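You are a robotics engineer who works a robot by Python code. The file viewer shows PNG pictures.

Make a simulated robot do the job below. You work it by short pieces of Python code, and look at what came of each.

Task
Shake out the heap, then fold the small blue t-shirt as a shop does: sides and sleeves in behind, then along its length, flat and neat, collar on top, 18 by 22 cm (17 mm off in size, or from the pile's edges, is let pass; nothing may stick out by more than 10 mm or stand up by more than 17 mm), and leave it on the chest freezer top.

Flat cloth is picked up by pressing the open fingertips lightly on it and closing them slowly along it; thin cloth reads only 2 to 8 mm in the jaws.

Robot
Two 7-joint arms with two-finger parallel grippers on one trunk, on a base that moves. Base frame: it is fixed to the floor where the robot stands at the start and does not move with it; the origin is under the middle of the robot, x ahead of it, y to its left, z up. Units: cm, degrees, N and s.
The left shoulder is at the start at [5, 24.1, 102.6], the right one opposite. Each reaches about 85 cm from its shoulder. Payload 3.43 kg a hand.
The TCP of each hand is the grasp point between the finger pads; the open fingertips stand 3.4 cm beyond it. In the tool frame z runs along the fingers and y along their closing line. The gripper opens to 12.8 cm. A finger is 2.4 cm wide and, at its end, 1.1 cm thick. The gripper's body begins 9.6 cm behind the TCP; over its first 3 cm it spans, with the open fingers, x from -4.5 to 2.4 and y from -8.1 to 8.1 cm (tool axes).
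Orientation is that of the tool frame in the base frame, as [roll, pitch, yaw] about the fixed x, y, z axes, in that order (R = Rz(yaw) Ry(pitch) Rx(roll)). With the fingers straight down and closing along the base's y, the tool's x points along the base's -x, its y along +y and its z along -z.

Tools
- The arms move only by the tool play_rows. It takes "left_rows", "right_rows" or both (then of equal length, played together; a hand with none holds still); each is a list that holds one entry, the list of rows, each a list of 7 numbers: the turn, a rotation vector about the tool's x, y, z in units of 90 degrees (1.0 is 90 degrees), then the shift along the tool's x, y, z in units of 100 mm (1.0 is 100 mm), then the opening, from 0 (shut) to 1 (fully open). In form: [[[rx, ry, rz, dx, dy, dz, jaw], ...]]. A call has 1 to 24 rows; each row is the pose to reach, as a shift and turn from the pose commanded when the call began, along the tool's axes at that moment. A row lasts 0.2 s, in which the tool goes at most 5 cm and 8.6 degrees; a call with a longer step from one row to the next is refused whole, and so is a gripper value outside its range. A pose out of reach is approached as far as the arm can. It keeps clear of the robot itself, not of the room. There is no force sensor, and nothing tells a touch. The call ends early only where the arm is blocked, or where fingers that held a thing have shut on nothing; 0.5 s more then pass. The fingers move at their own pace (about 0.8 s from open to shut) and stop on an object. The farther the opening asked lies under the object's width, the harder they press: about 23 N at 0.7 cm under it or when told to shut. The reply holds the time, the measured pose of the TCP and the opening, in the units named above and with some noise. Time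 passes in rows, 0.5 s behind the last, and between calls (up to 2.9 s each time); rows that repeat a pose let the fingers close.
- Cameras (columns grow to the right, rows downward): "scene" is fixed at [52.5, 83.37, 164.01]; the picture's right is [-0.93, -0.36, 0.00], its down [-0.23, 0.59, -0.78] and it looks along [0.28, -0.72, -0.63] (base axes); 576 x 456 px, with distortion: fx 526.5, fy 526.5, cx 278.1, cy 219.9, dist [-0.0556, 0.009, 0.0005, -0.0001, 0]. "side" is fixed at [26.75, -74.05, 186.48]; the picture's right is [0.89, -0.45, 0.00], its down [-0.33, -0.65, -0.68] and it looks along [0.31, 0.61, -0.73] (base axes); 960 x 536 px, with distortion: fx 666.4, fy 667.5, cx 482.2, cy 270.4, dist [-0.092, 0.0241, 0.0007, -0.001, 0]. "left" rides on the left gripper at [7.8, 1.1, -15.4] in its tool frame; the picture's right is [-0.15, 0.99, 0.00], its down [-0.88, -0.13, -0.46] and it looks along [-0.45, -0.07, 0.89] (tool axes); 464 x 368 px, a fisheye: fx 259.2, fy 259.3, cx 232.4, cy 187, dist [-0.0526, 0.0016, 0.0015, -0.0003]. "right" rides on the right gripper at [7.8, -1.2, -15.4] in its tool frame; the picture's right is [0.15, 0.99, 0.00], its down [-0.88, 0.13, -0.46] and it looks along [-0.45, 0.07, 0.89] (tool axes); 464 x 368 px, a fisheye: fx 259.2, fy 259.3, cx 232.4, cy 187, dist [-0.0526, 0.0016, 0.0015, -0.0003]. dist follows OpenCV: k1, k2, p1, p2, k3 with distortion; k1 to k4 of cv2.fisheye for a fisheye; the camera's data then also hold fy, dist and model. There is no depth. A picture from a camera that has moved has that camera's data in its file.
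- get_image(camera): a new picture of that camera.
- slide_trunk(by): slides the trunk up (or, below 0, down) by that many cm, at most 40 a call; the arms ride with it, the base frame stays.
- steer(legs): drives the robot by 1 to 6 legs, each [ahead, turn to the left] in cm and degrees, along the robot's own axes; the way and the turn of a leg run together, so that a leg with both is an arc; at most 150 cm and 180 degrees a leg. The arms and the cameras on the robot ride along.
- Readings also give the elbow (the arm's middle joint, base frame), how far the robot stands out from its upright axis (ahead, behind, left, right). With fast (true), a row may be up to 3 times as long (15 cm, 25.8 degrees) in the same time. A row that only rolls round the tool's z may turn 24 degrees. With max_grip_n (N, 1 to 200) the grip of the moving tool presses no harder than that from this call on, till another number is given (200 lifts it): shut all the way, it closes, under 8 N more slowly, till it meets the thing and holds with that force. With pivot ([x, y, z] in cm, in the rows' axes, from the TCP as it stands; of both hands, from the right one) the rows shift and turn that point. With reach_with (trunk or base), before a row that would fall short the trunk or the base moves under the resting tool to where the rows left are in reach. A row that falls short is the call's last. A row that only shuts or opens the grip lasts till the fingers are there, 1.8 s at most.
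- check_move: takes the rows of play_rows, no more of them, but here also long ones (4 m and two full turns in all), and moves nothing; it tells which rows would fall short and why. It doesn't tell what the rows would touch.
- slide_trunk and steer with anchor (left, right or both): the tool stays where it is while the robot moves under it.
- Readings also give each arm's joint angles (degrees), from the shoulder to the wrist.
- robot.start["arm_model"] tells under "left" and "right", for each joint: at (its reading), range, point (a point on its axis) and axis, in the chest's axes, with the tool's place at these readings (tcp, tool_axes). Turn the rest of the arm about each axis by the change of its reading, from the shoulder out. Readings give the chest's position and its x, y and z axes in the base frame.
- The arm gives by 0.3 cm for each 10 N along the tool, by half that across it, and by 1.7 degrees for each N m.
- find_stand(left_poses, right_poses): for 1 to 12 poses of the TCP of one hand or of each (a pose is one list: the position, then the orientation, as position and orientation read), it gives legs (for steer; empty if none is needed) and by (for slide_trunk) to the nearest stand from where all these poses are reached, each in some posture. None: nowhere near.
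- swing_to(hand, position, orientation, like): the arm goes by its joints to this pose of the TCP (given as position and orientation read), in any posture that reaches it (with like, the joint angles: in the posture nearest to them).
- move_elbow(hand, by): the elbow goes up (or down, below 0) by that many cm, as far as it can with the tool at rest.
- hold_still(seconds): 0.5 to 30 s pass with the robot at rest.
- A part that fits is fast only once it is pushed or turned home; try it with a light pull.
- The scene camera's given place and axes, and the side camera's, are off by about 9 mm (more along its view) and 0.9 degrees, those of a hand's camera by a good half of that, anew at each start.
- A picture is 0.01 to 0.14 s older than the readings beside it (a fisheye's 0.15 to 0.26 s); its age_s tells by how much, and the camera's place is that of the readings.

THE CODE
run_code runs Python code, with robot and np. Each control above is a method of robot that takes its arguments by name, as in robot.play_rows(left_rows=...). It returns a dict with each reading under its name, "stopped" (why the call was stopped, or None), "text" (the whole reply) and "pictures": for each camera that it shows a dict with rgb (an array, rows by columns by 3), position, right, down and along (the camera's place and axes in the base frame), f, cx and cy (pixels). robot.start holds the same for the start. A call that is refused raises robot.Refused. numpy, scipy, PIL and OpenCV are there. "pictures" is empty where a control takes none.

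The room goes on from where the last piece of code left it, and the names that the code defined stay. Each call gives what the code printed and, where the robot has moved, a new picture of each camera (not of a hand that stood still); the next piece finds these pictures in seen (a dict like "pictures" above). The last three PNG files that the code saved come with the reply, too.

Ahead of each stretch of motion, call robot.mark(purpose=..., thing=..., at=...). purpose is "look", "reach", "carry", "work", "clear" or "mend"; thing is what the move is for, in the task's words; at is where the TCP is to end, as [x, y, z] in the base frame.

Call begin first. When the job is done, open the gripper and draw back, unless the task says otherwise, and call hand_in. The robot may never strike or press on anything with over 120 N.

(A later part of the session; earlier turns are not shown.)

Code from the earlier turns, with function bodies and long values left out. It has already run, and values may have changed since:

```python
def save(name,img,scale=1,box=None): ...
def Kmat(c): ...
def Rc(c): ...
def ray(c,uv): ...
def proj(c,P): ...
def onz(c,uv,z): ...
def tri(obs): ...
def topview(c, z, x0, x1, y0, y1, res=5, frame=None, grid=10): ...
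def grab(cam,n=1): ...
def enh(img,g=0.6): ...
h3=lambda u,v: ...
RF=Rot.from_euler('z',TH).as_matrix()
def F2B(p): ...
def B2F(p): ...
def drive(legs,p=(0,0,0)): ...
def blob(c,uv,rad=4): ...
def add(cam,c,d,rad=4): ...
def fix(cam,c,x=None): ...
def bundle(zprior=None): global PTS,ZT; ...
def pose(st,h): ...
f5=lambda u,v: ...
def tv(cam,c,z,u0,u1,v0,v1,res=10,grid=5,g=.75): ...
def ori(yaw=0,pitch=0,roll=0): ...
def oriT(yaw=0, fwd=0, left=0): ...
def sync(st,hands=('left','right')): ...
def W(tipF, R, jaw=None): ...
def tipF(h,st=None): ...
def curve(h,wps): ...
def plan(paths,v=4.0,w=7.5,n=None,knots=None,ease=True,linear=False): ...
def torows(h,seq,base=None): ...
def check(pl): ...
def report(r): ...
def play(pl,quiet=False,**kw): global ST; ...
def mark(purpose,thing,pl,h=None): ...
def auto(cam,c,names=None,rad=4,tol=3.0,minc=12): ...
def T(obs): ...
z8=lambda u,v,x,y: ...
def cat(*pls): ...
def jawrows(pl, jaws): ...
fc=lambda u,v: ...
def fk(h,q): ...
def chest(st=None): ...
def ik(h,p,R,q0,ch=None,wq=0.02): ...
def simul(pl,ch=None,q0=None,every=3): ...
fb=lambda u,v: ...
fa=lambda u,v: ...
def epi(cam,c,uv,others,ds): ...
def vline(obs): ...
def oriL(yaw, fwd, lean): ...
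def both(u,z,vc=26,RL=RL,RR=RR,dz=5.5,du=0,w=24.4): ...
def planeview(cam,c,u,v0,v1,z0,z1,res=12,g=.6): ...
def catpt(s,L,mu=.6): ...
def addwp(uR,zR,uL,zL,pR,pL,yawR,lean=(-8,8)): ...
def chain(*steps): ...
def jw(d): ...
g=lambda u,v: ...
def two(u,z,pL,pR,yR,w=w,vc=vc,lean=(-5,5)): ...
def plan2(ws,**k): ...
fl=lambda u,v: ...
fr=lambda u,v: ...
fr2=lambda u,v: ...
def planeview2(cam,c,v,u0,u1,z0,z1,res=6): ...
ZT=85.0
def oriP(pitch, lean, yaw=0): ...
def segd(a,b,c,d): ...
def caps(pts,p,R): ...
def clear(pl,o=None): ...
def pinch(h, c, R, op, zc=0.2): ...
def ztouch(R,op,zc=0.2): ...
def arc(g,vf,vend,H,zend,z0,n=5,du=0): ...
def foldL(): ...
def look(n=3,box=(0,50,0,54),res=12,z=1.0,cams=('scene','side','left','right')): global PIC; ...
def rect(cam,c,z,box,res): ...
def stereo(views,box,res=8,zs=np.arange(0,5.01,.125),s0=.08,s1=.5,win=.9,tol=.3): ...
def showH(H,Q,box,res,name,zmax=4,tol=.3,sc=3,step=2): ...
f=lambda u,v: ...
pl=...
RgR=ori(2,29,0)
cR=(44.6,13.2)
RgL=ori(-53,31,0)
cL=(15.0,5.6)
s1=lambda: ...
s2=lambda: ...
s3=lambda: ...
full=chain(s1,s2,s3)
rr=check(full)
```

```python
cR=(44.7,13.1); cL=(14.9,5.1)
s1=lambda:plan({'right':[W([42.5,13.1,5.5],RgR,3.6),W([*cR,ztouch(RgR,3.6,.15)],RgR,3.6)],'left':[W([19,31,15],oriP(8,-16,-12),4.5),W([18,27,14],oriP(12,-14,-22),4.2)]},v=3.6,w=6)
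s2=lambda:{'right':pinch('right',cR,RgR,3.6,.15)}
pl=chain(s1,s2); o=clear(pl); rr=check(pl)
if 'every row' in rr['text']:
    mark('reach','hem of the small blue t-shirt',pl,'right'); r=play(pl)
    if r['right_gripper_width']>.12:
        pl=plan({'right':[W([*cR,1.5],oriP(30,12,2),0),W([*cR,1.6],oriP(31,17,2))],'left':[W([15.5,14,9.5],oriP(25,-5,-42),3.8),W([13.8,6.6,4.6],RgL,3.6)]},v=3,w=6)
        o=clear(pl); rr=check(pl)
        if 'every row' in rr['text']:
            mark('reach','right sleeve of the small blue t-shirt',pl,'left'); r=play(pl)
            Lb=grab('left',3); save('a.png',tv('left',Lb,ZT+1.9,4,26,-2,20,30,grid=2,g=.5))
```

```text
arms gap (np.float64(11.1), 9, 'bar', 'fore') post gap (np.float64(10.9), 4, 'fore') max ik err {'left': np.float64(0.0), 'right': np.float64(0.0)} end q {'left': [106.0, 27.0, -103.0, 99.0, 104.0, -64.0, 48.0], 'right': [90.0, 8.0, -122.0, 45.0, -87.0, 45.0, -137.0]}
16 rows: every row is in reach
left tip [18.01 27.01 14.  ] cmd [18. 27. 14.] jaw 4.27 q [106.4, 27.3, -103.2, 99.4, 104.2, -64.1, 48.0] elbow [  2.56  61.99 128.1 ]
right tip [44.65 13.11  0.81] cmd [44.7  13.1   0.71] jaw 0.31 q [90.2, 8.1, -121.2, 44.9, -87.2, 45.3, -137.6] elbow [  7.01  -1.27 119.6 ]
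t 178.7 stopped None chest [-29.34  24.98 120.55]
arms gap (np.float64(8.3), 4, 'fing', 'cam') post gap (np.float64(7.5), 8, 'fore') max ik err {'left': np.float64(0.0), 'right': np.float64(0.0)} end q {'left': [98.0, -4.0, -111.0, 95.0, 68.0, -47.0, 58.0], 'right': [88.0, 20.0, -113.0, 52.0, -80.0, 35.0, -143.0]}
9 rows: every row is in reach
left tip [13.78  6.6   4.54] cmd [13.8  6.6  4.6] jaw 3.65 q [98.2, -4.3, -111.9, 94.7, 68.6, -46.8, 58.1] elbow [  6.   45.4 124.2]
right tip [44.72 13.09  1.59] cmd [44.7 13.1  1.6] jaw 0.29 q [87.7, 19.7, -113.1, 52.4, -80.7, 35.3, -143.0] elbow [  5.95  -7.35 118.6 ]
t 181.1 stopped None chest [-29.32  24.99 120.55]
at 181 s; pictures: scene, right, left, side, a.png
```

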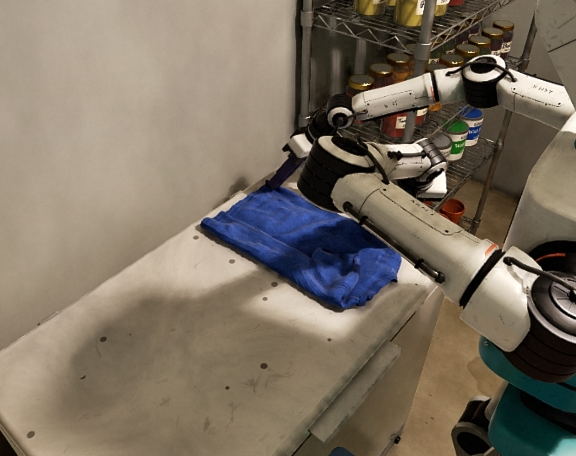

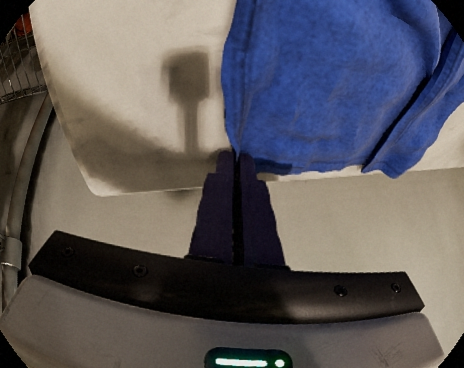

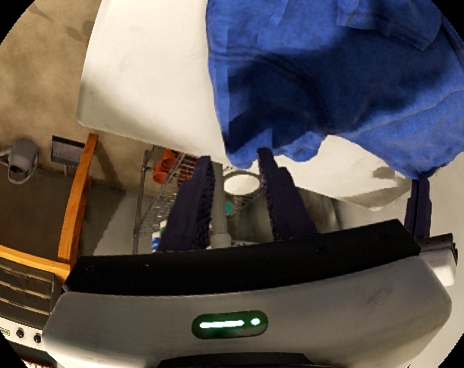

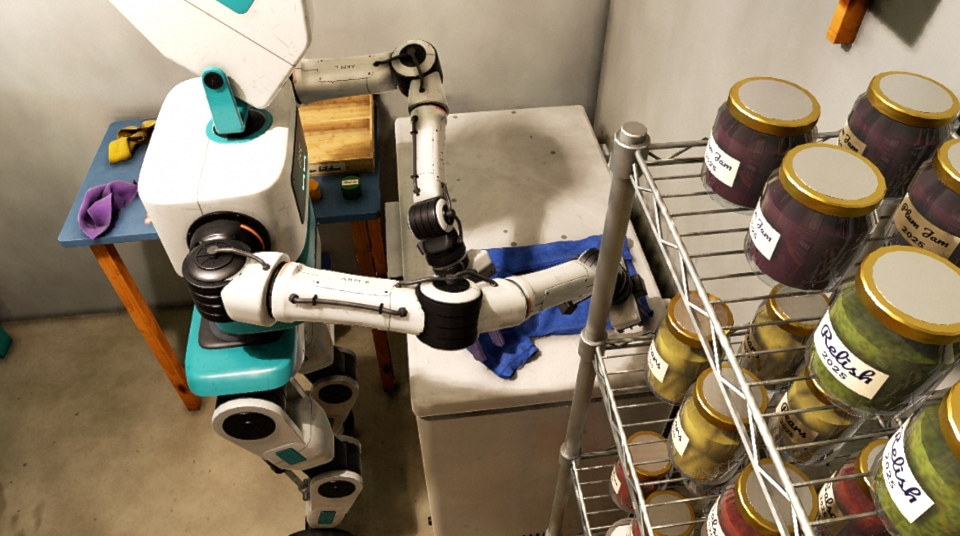

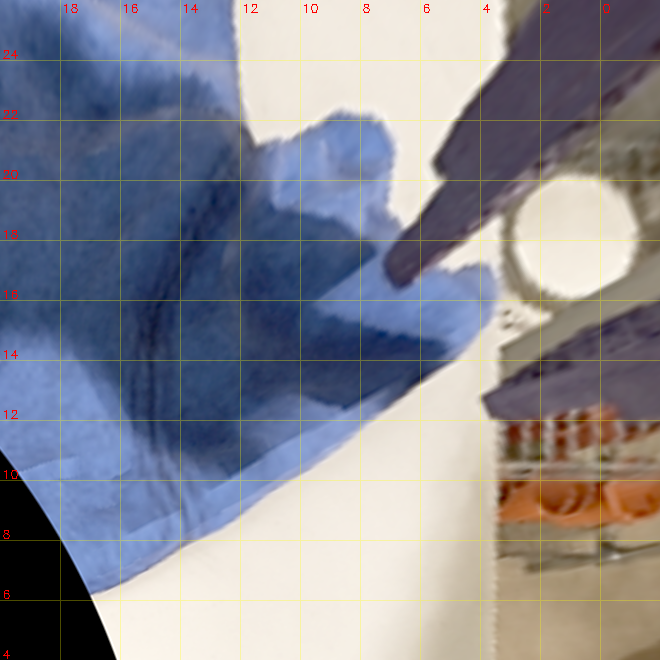

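```python
cL=(15.0,5.0)
pg=chain(lambda:plan({'left':[W([*cL,ztouch(RgL,3.6,.15)],RgL,3.6)]},v=2),lambda:{'left':pinch('left',cL,RgL,3.6,.15)})
An=arc(cL,17.8,29.3,10.5,3.2,0.75,6,du=-0.8); Af=arc(cR,19,23.8,5.4,2.4,1.6,6,du=-.1)
ln=[(28,-3,-45),(24,-8,-28),(19,-13,-6),(14,-18,16),(9,-22,36),(4,-26,52)]; lf=[(31,17),(32,13),(34,8),(36,3),(37,-2),(38,-5)]
def foldR(): return plan({'left':[W(p,oriP(*a),0) for p,a in zip(An,ln)],'right':[W(p,oriP(a,l,2),0) for p,(a,l) in zip(Af,lf)]},v=2.2,w=7.5)
full=chain(lambda:pg,foldR); o=clear(full); r1=check(pg); r2=check(full)
if 'every row' in r1['text']:
    mark('reach','right sleeve of the small blue t-shirt',pg,'left'); r=play(pg)
```

```text
arms gap (np.float64(4.7), 20, 'bar', 'fore') post gap (np.float64(7.5), 10, 'fore') max ik err {'left': np.float64(0.0), 'right': np.float64(0.0)} end q {'left': [94.0, 30.0, -111.0, 123.0, 56.0, -62.0, 155.0], 'right': [91.0, -8.0, -128.0, 42.0, -99.0, 46.0, -117.0]}
10 rows: every row is in reach
27 rows: every row is in reach
left tip [15.03  5.03  0.79] cmd [15.    5.    0.74] jaw 0.36 q [92.6, -7.8, -114.2, 87.2, 65.6, -44.4, 56.6] elbow [  5.87  43.66 121.1 ]
right tip [44.72 13.11  1.61] cmd [44.7 13.1  1.6] jaw 0.29 q [87.8, 19.6, -113.1, 52.4, -80.7, 35.3, -143.0] elbow [  5.92  -7.26 118.6 ]
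t 189.1 stopped None chest [-29.32  25.   120.55]
at 189 s; pictures: scene, left, side
```

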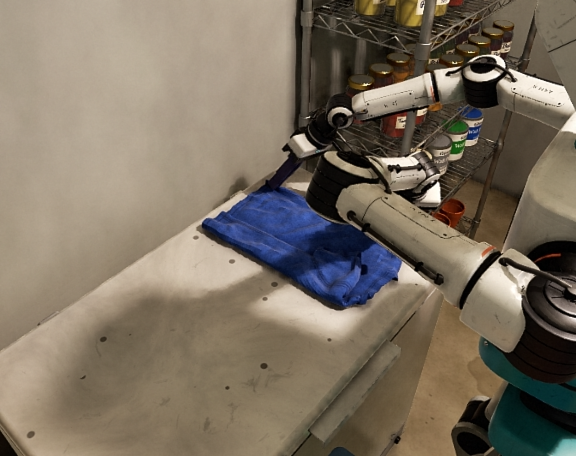

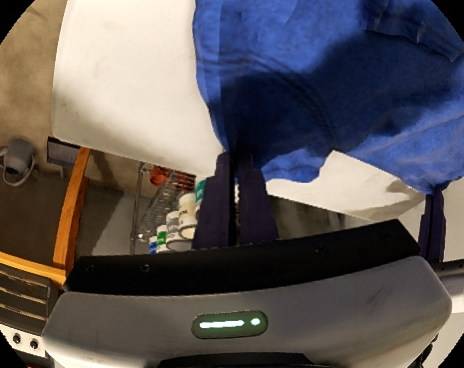

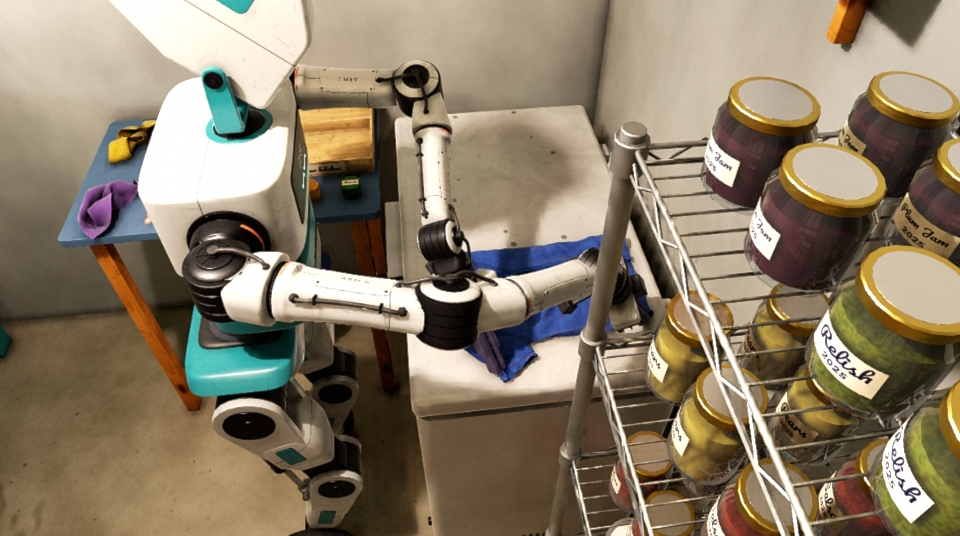

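```python
An=arc(cL,17.5,28.8,11.3,3.6,0.75,6,du=-1.0); Af=arc(cR,19,23.0,5.2,2.6,1.6,6,du=-.1)
pl=foldR(); o=clear(pl); rr=check(pl)
if 'every row' in rr['text']:
    mark('work','fold the right side and sleeve of the small blue t-shirt in behind',pl,'left'); r=play(pl); look(3,box=(0,50,6,46),res=14)
```

```text
arms gap (np.float64(4.5), 8, 'bar', 'fore') post gap (np.float64(7.5), 0, 'fore') max ik err {'left': np.float64(0.0), 'right': np.float64(0.0)} end q {'left': [94.0, 30.0, -110.0, 123.0, 57.0, -63.0, 156.0], 'right': [91.0, -6.0, -128.0, 44.0, -100.0, 46.0, -117.0]}
17 rows: every row is in reach
left tip [13.92 28.79  3.57] cmd [14.  28.8  3.6] jaw 0.34 q [95.4, 29.3, -111.3, 123.2, 56.7, -62.3, 156.9] elbow [  3.02  63.1  122.3 ]
right tip [44.56 23.08  2.61] cmd [44.6 23.   2.6] jaw 0.29 q [91.4, -5.7, -126.8, 44.5, -101.2, 46.1, -115.8] elbow [  6.69   6.03 120.  ]
t 193.0 stopped None chest [-29.32  24.99 120.42]
at 193 s; pictures: scene, right, left, side, top.png
```

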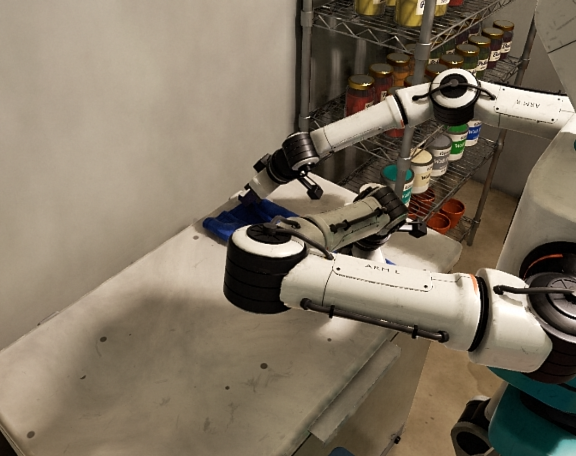

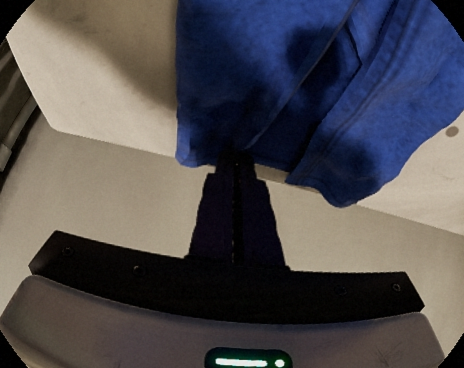

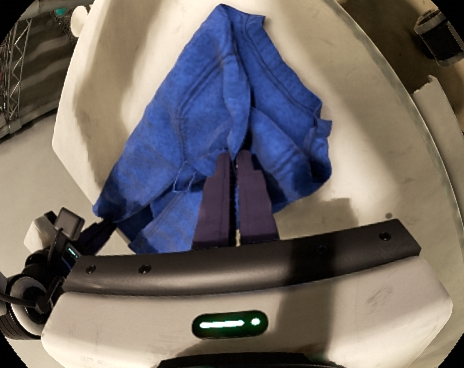

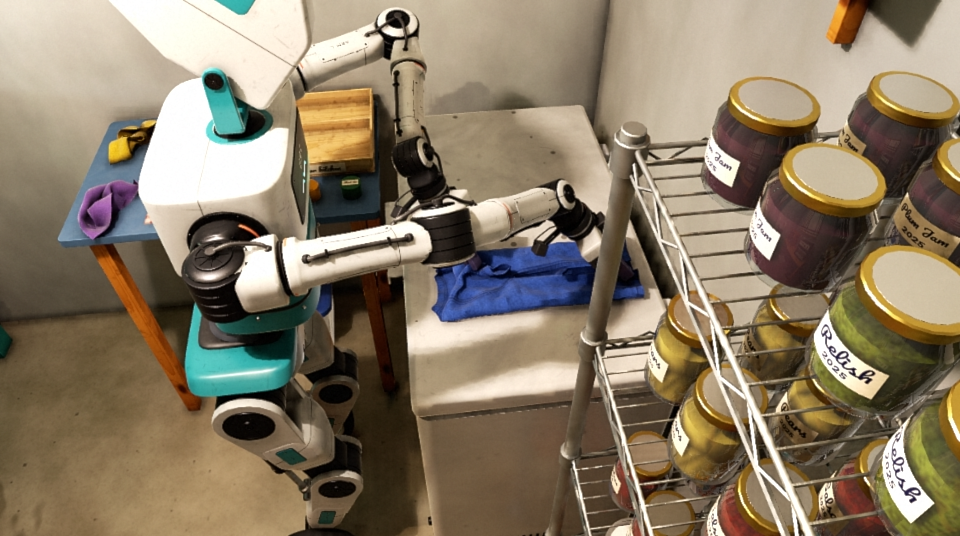

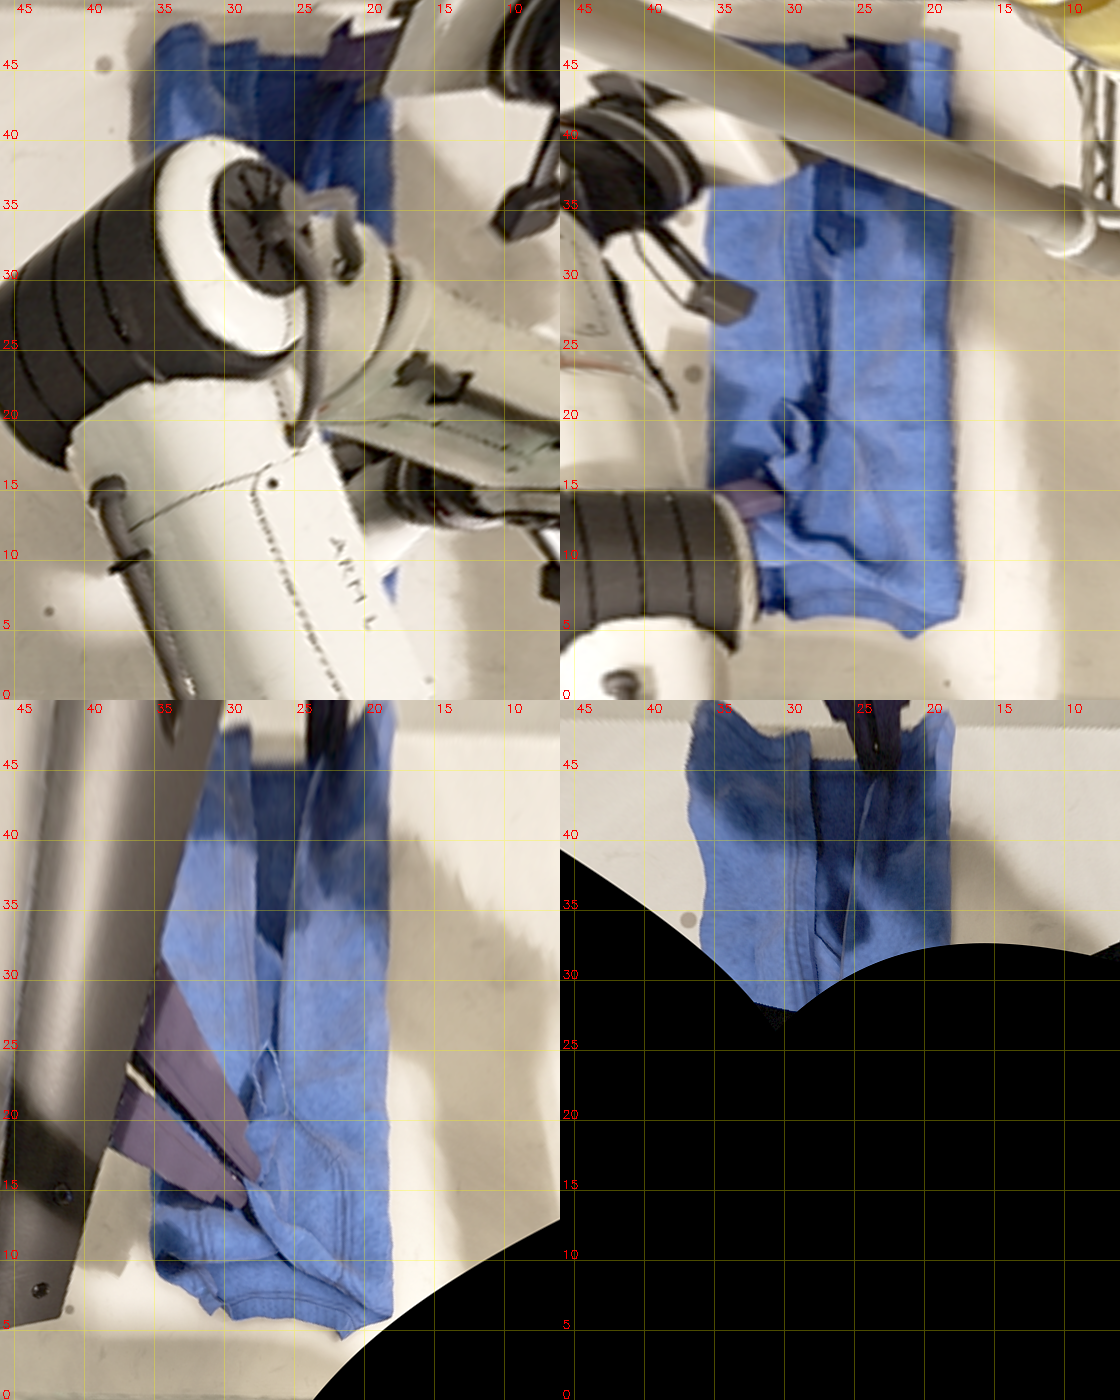

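```python
print(tipF('left'), tipF('right'))
```

```text
[14.  28.8  3.6] [44.6 23.   2.6]
at 193 s; pictures: none, as the robot has not moved
```

```python
look(3,(0,50,8,46),12,1.5)
save('side.png',enh(PIC['side']['rgb']) if callable(enh) else PIC['side']['rgb'],1)
```

```text
at 193 s; pictures: top.png, side.png
```

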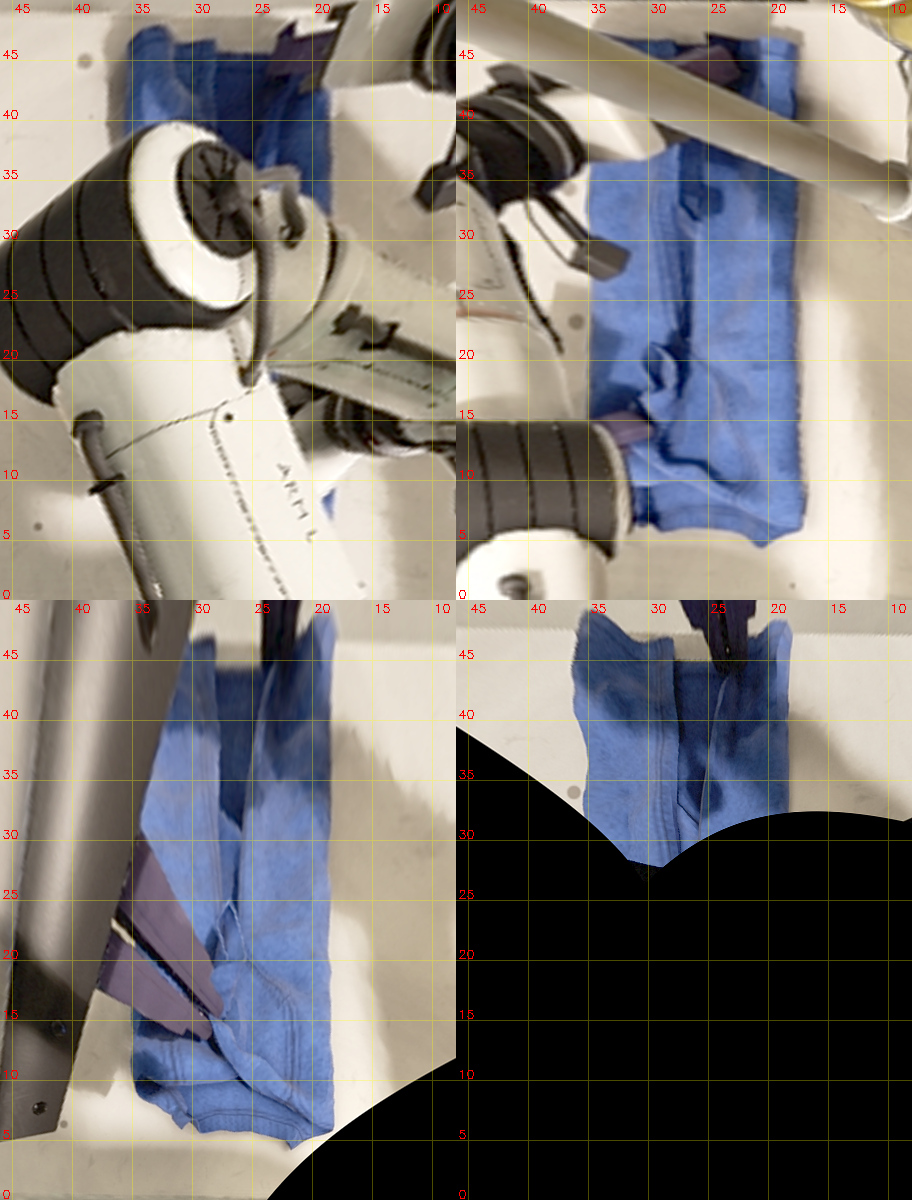

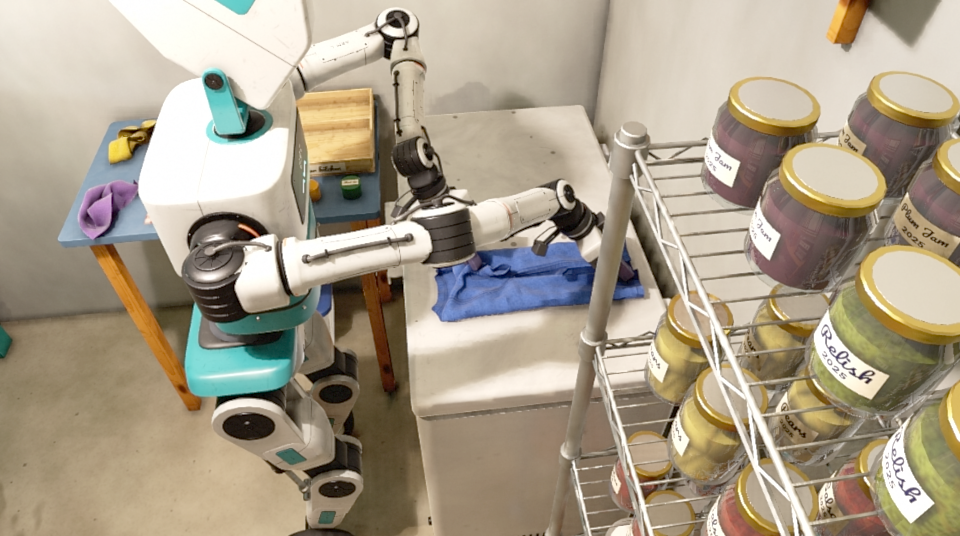

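```python
save('l.png',enh(PIC['left']['rgb'],.7),2.2)
save('r.png',enh(PIC['right']['rgb'],.7),2.2)
save('s.png',enh(PIC['side']['rgb'],.7),4.5,(420,210,660,340))
```

```text
at 193 s; pictures: l.png, r.png, s.png
```

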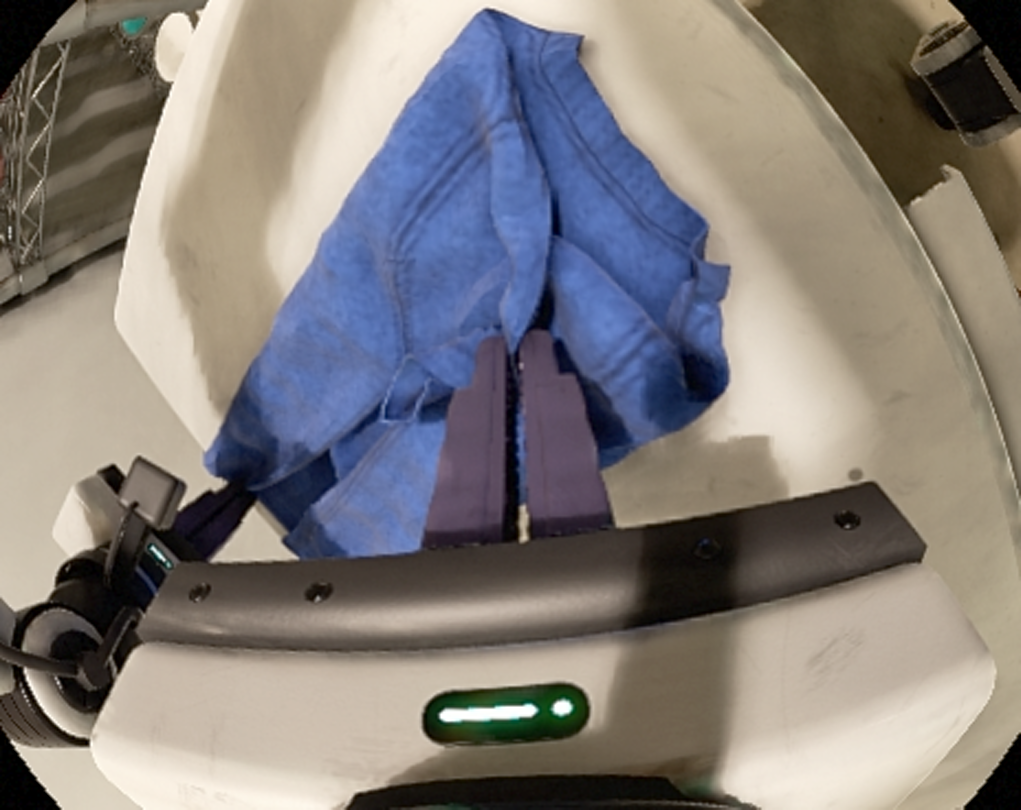

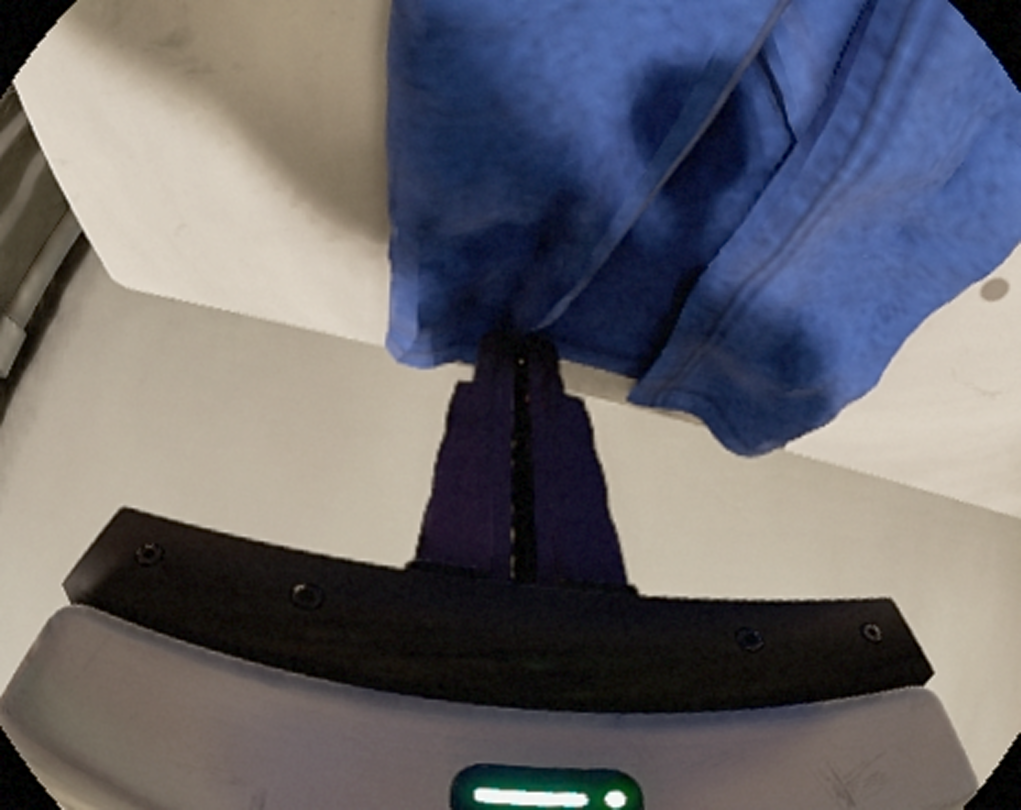

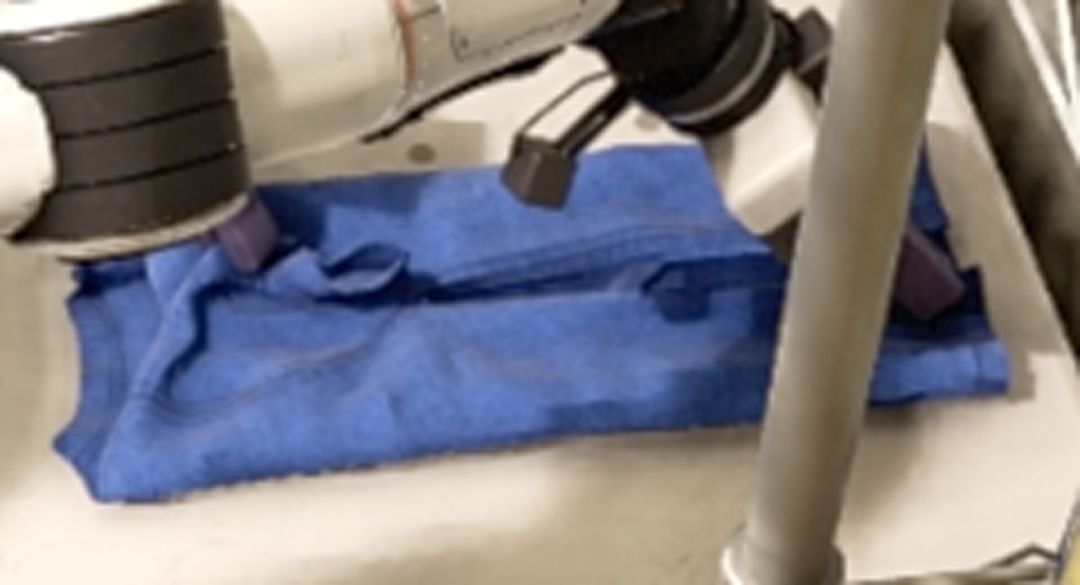

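```python
RL=oriP(4,-28,52); RR=oriP(38,-12,2)
dL=-(RF.T@RL)[:,2]; dR=-(RF.T@RR)[:,2]
aL=np.array([12.7,29.2,2.4]); aR=np.array([44.7,23.2,1.8])
p1=chain(lambda:plan({'left':[W(aL,RL)],'right':[W(aR,RR)]},v=1.0,w=4))
clear(p1); check(p1)
def st2():
    return plan({'left':[W(aL+[-.2,.2,0.15],RL,2.2)],'right':[W(aR+[0,.2,0.1],RR,2.2)]},knots=[4])
def st3():
    return plan({'left':[W(aL+dL*2.5,RL,2.4),W(aL+dL*5+[-1,1,3],oriP(6,-22,40),2.6),W([8,38,16],oriP(18,-12,5),3.5)],
                 'right':[W(aR+dR*1.5+[0,0,1.5],RR,2.4),W(aR+[-4,-1,7],oriP(36,-4,0),2.6),W([24,15,17],oriP(22,10,-5),3.5)]},v=3.5)
p2=chain(lambda:p1,st2,st3); n1=len(p1['left']); p2={h:s[n1:] for h,s in p2.items()}
pa={h:p1[h]+p2[h] for h in p1}
clear(pa); r=check(pa)
```

```text
arms gap (np.float64(6.7), 1, 'bar', 'fore') post gap (np.float64(19.7), 0, 'upper') max ik err {'left': np.float64(0.0), 'right': np.float64(0.0)} end q {'left': [93.0, 31.0, -113.0, 127.0, 50.0, -63.0, 161.0], 'right': [88.0, -12.0, -128.0, 35.0, -101.0, 51.0, -122.0]}
2 rows: every row is in reach
arms gap (np.float64(6.7), 1, 'bar', 'fore') post gap (np.float64(12.8), 11, 'upper') max ik err {'left': np.float64(0.0), 'right': np.float64(0.0)} end q {'left': [116.0, 50.0, -103.0, 138.0, 87.0, -72.0, 95.0], 'right': [122.0, 33.0, -118.0, 107.0, -87.0, 59.0, -100.0]}
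16 rows: every row is in reach
at 193 s; pictures: scene, side
```

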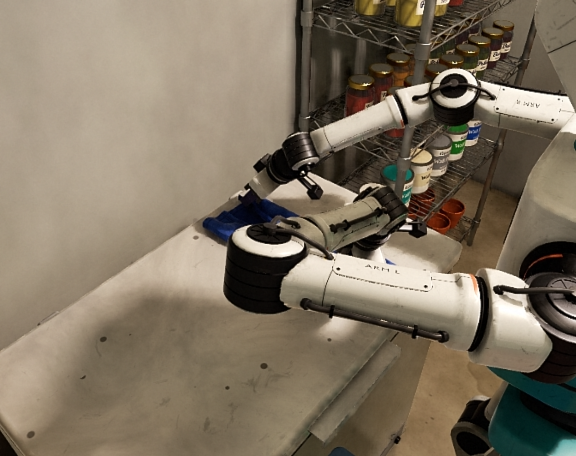

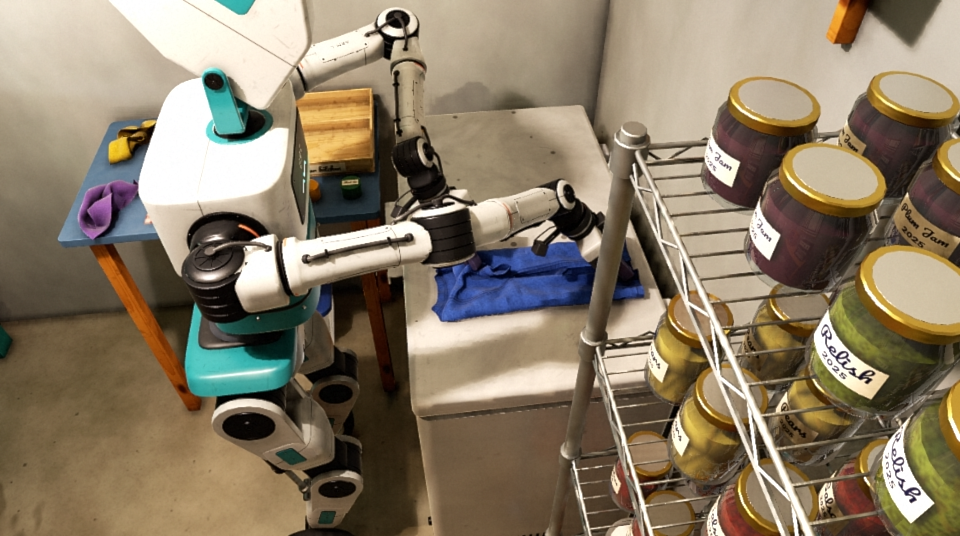

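```python
mark('work','t-shirt: right side and sleeve',p1,'left'); play(p1)
mark('clear','t-shirt: right side and sleeve',p2,'left'); play(p2)
look(3,(0,50,8,46),12,1.5)
save('l.png',enh(PIC['left']['rgb'],.7),2.0)
save('r.png',enh(PIC['right']['rgb'],.7),2.0)
```

```text
left tip [12.75 29.26  2.41] cmd [12.7 29.2  2.4] jaw 0.36 q [92.7, 31.0, -112.9, 126.5, 49.3, -62.6, 160.9] elbow [  2.63  63.92 121.1 ]
right tip [44.65 23.32  1.82] cmd [44.7 23.2  1.8] jaw 0.29 q [86.4, -11.5, -124.0, 34.1, -104.5, 52.0, -122.5] elbow [  5.79   9.22 117.6 ]
t 194.0 stopped None chest [-29.32  25.02 120.57]
left tip [ 8.03 37.96 15.97] cmd [ 8. 38. 16.] jaw 3.56 q [114.1, 50.4, -101.6, 138.5, 86.6, -72.5, 95.5] elbow [ -5.42  72.13 128.9 ]
right tip [23.93 15.02 17.06] cmd [24. 15. 17.] jaw 3.38 q [115.5, 35.4, -109.9, 107.6, -91.7, 65.0, -99.2] elbow [  0.39 -15.11 131.3 ]
t 198.3 stopped None chest [-29.3   24.97 120.56]
at 198 s; pictures: scene, right, left, side, top.png, l.png, r.png
```

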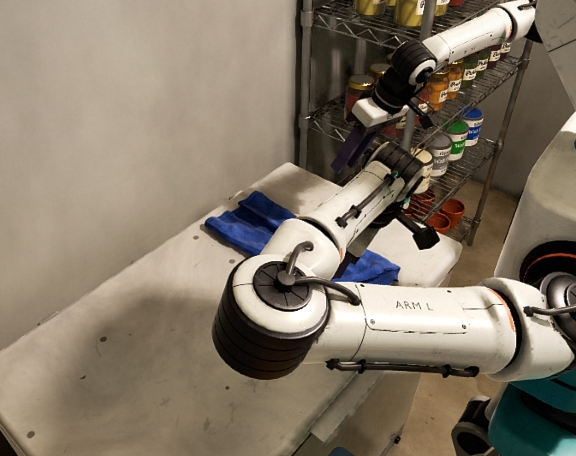

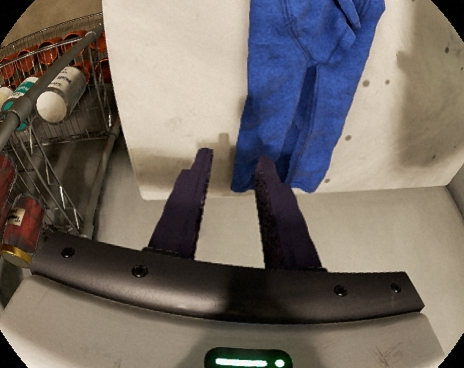

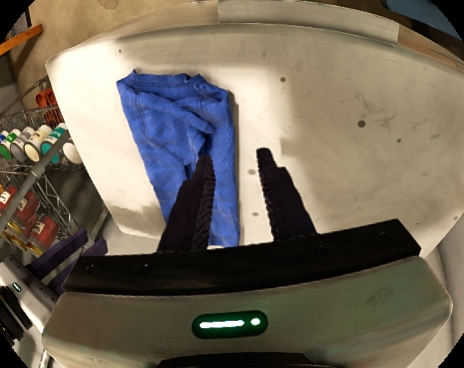

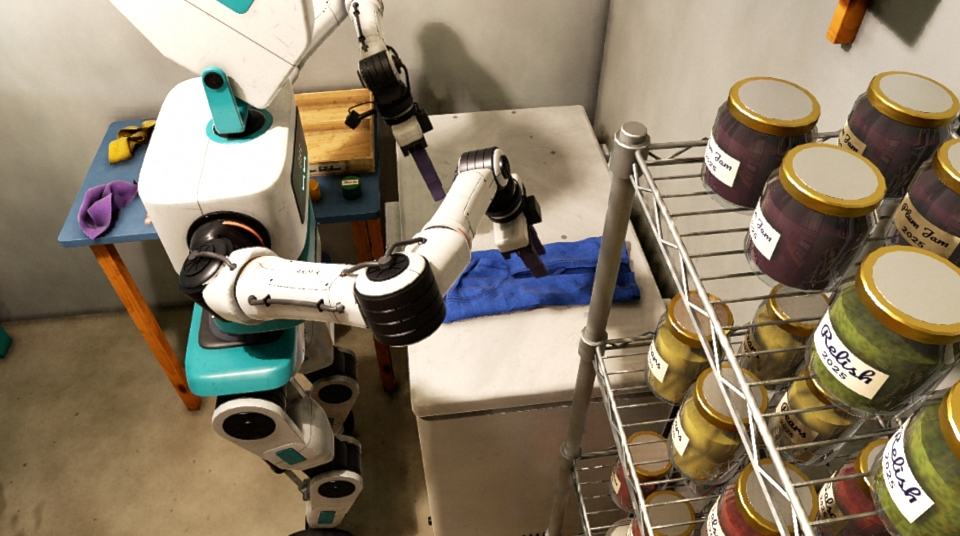

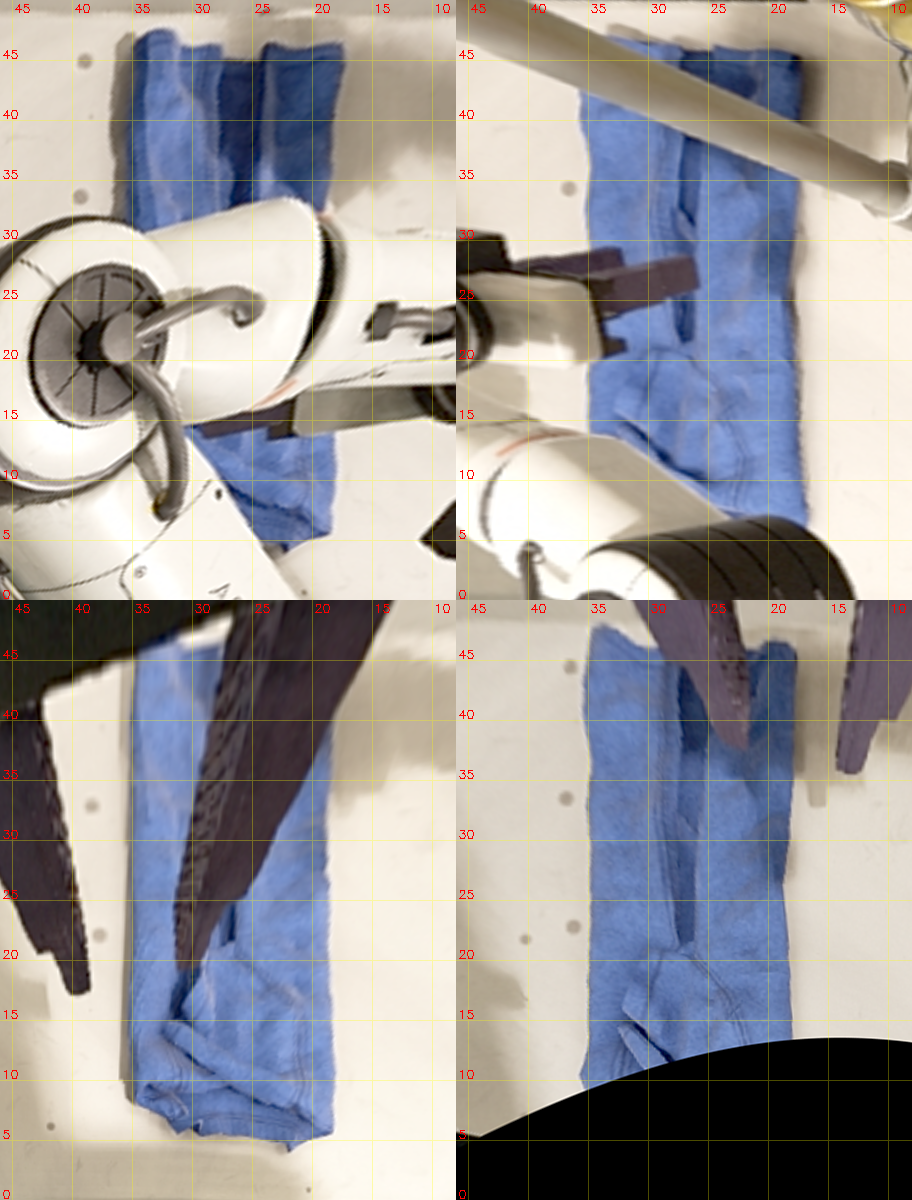

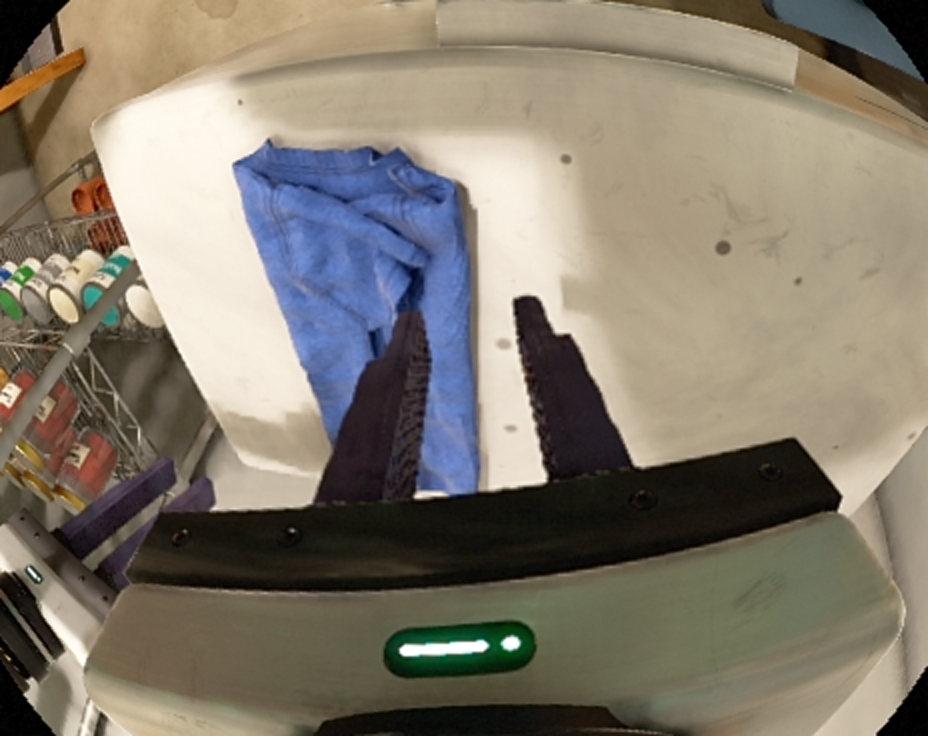

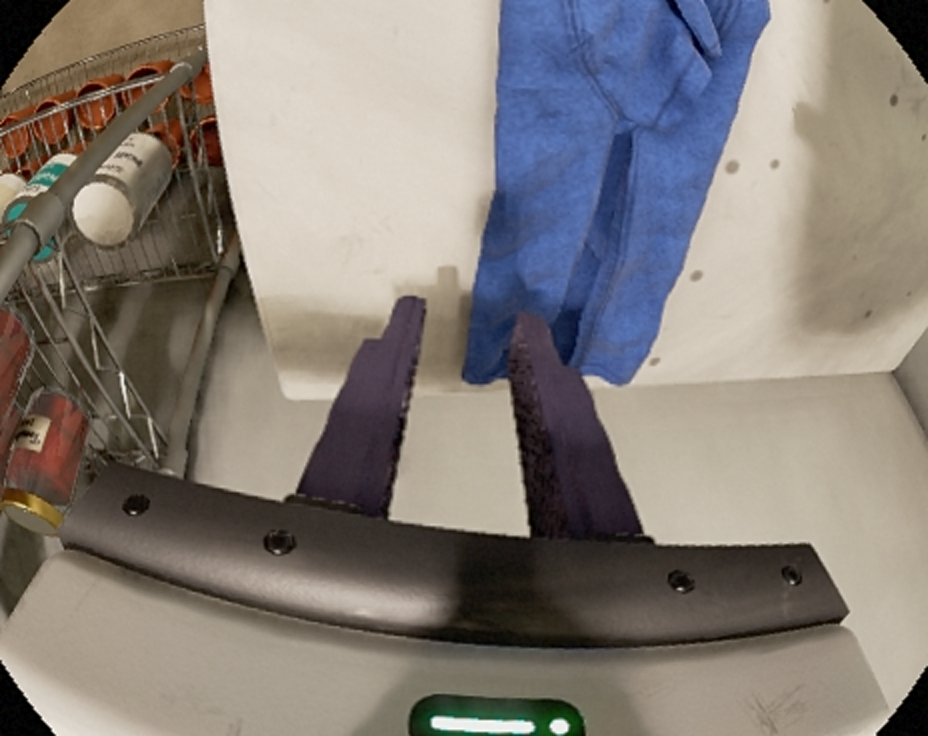

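```python
PIC={k:grab(k,6) for k in ('scene','side','left','right')}
box=(2,50,14,40)
H,Q=stereo([(k,PIC[k]) for k in ('side','left','right','scene')],box,8)
showH(H,Q,box,8,'h.png',sc=3)
save('l.png',enh(PIC['left']['rgb'],.7),6,(105,55,255,190))
save('t.png',np.hstack([tv('left',PIC['left'],ZT+1.2,2,24,14,40,22,grid=2,g=.6),tv('scene',PIC['scene'],ZT+1.2,2,24,14,40,22,grid=2,g=.6)]))
```

```text
at 198 s; pictures: h.png, l.png, t.png
```

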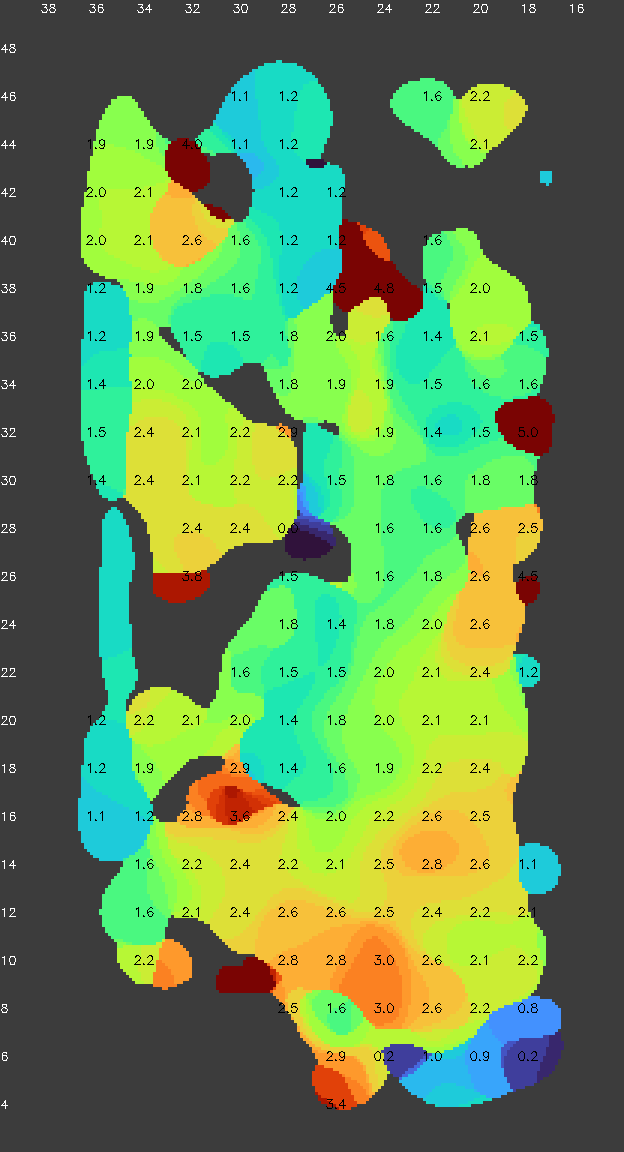

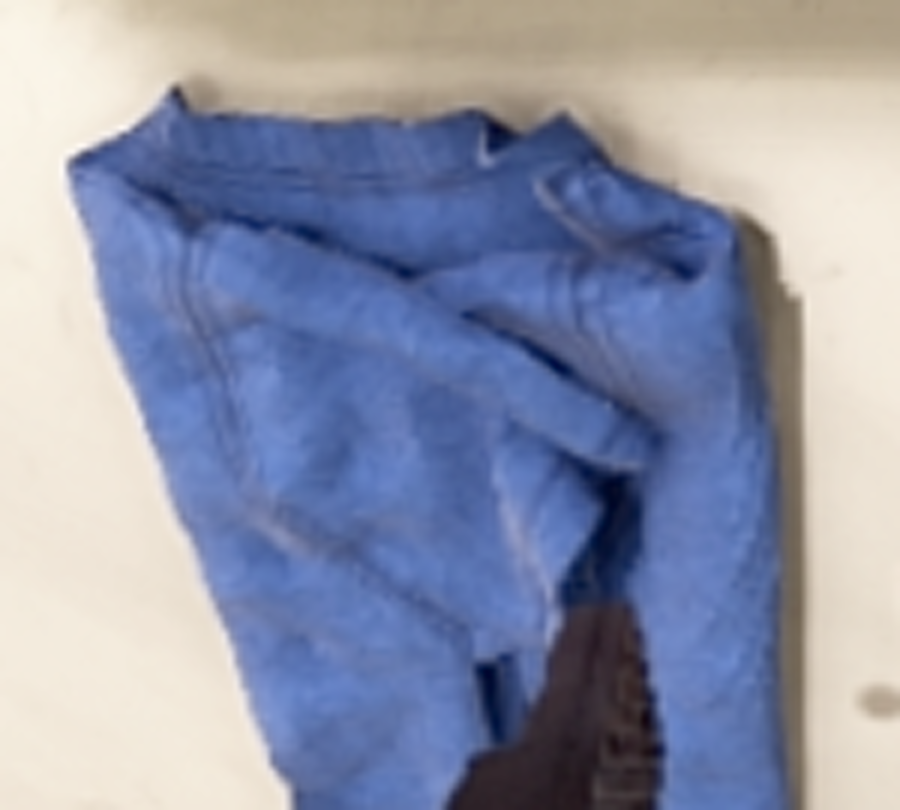

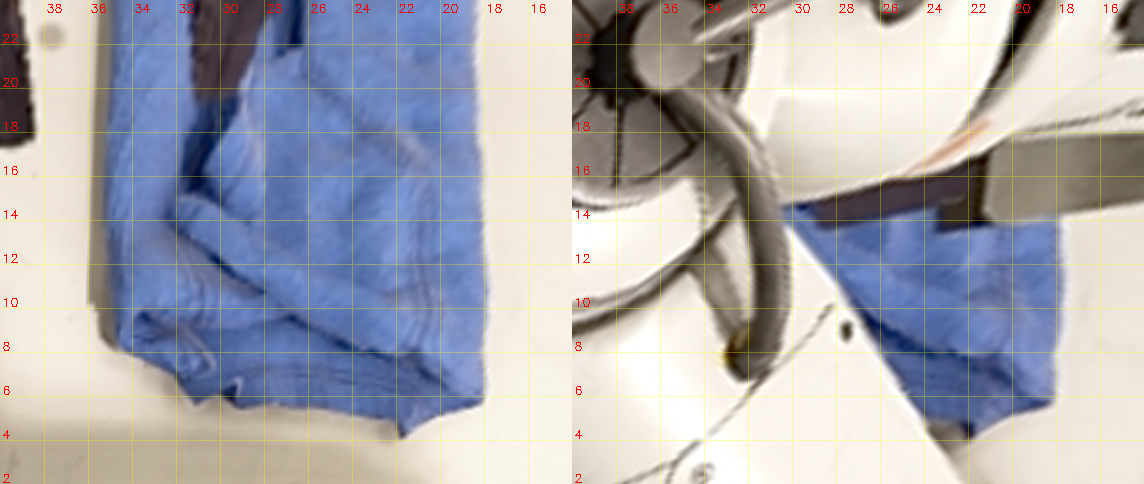

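```python
def P2(uL,vL,uR,vR,z,pL,pR,yL=-80,yR=70,lL=-6,lR=6,j=0):
    return W([uL,vL,z],oriL(yL,pL,lL),j),W([uR,vR,z],oriL(yR,pR,lR),j)
for ue,pe in [(26,-10),(26,-20),(24,-25),(28,-10)]:
    ws=[P2(7,33,6.5,20,9,5,5,j=3.5),P2(7,33,6.5,20,0.5,0,0),P2(3,33,3,20,10,5,5),P2(1,33,1,20,22,5,5),P2(14,33,14,20,16,-10,-10),P2(ue,33,ue,20,3.5,pe,pe)]
    pl=plan2(ws); o=clear(pl)
    for h in o:
        Q=np.array([x[0] for x in o[h]]); print(h,np.round(Q.min(0)),np.round(Q.max(0)),np.round([x[1] for x in o[h]],1).max())
```

```text
arms gap (np.float64(3.7), 13, 'bar', 'bar') post gap (np.float64(10.6), 26, 'upper') max ik err {'left': np.float64(0.0), 'right': np.float64(10.4)} end q {'left': [89.0, 9.0, -102.0, 49.0, 108.0, -85.0, -42.0], 'right': [90.0, 19.0, -99.0, 84.0, -90.0, 77.0, -171.0]}
left [  89.    9. -111.   49.   85.  -89.  -42.] [118.  50. -91. 138. 115. -66.  92.] 0.0
right [  79.   19. -116.   84.  -92.   61. -171.] [ 123.   38.  -62.  130.  -63.  112. -102.] 10.4
arms gap (np.float64(3.7), 13, 'bar', 'bar') post gap (np.float64(10.6), 23, 'upper') max ik err {'left': np.float64(0.5), 'right': np.float64(13.2)} end q {'left': [85.0, -7.0, -102.0, 13.0, 112.0, -99.0, -60.0], 'right': [82.0, 17.0, -86.0, 78.0, -90.0, 89.0, -171.0]}
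left [  85.   -7. -111.   13.   86.  -99.  -60.] [119.  50. -90. 138. 114. -66.  92.] 0.5
right [  79.   17. -116.   78.  -92.   61. -171.] [ 124.   38.  -62.  130.  -64.  111. -102.] 13.2
arms gap (np.float64(3.7), 13, 'bar', 'bar') post gap (np.float64(10.9), 23, 'upper') max ik err {'left': np.float64(0.7), 'right': np.float64(13.2)} end q {'left': [84.0, -8.0, -102.0, 12.0, 113.0, -103.0, -59.0], 'right': [77.0, 17.0, -78.0, 77.0, -90.0, 96.0, -171.0]}
left [  84.   -8. -111.   12.   85. -103.  -59.] [118.  50. -91. 138. 115. -66.  92.] 0.7
right [  77.   17. -116.   77.  -92.   61. -171.] [ 122.   38.  -63.  130.  -65.  111. -102.] 13.2
arms gap (np.float64(3.7), 13, 'bar', 'bar') post gap (np.float64(10.6), 27, 'upper') max ik err {'left': np.float64(0.1), 'right': np.float64(11.5)} end q {'left': [88.0, 4.0, -101.0, 37.0, 108.0, -87.0, -48.0], 'right': [90.0, 18.0, -100.0, 82.0, -90.0, 75.0, -171.0]}
left [  88.    4. -111.   37.   86.  -89.  -48.] [118.  50. -90. 138. 115. -65.  92.] 0.1
right [  79.   18. -116.   82.  -92.   60. -171.] [ 123.   38.  -63.  130.  -64.  110. -102.] 11.5
at 198 s; pictures: none, as the robot has not moved
```

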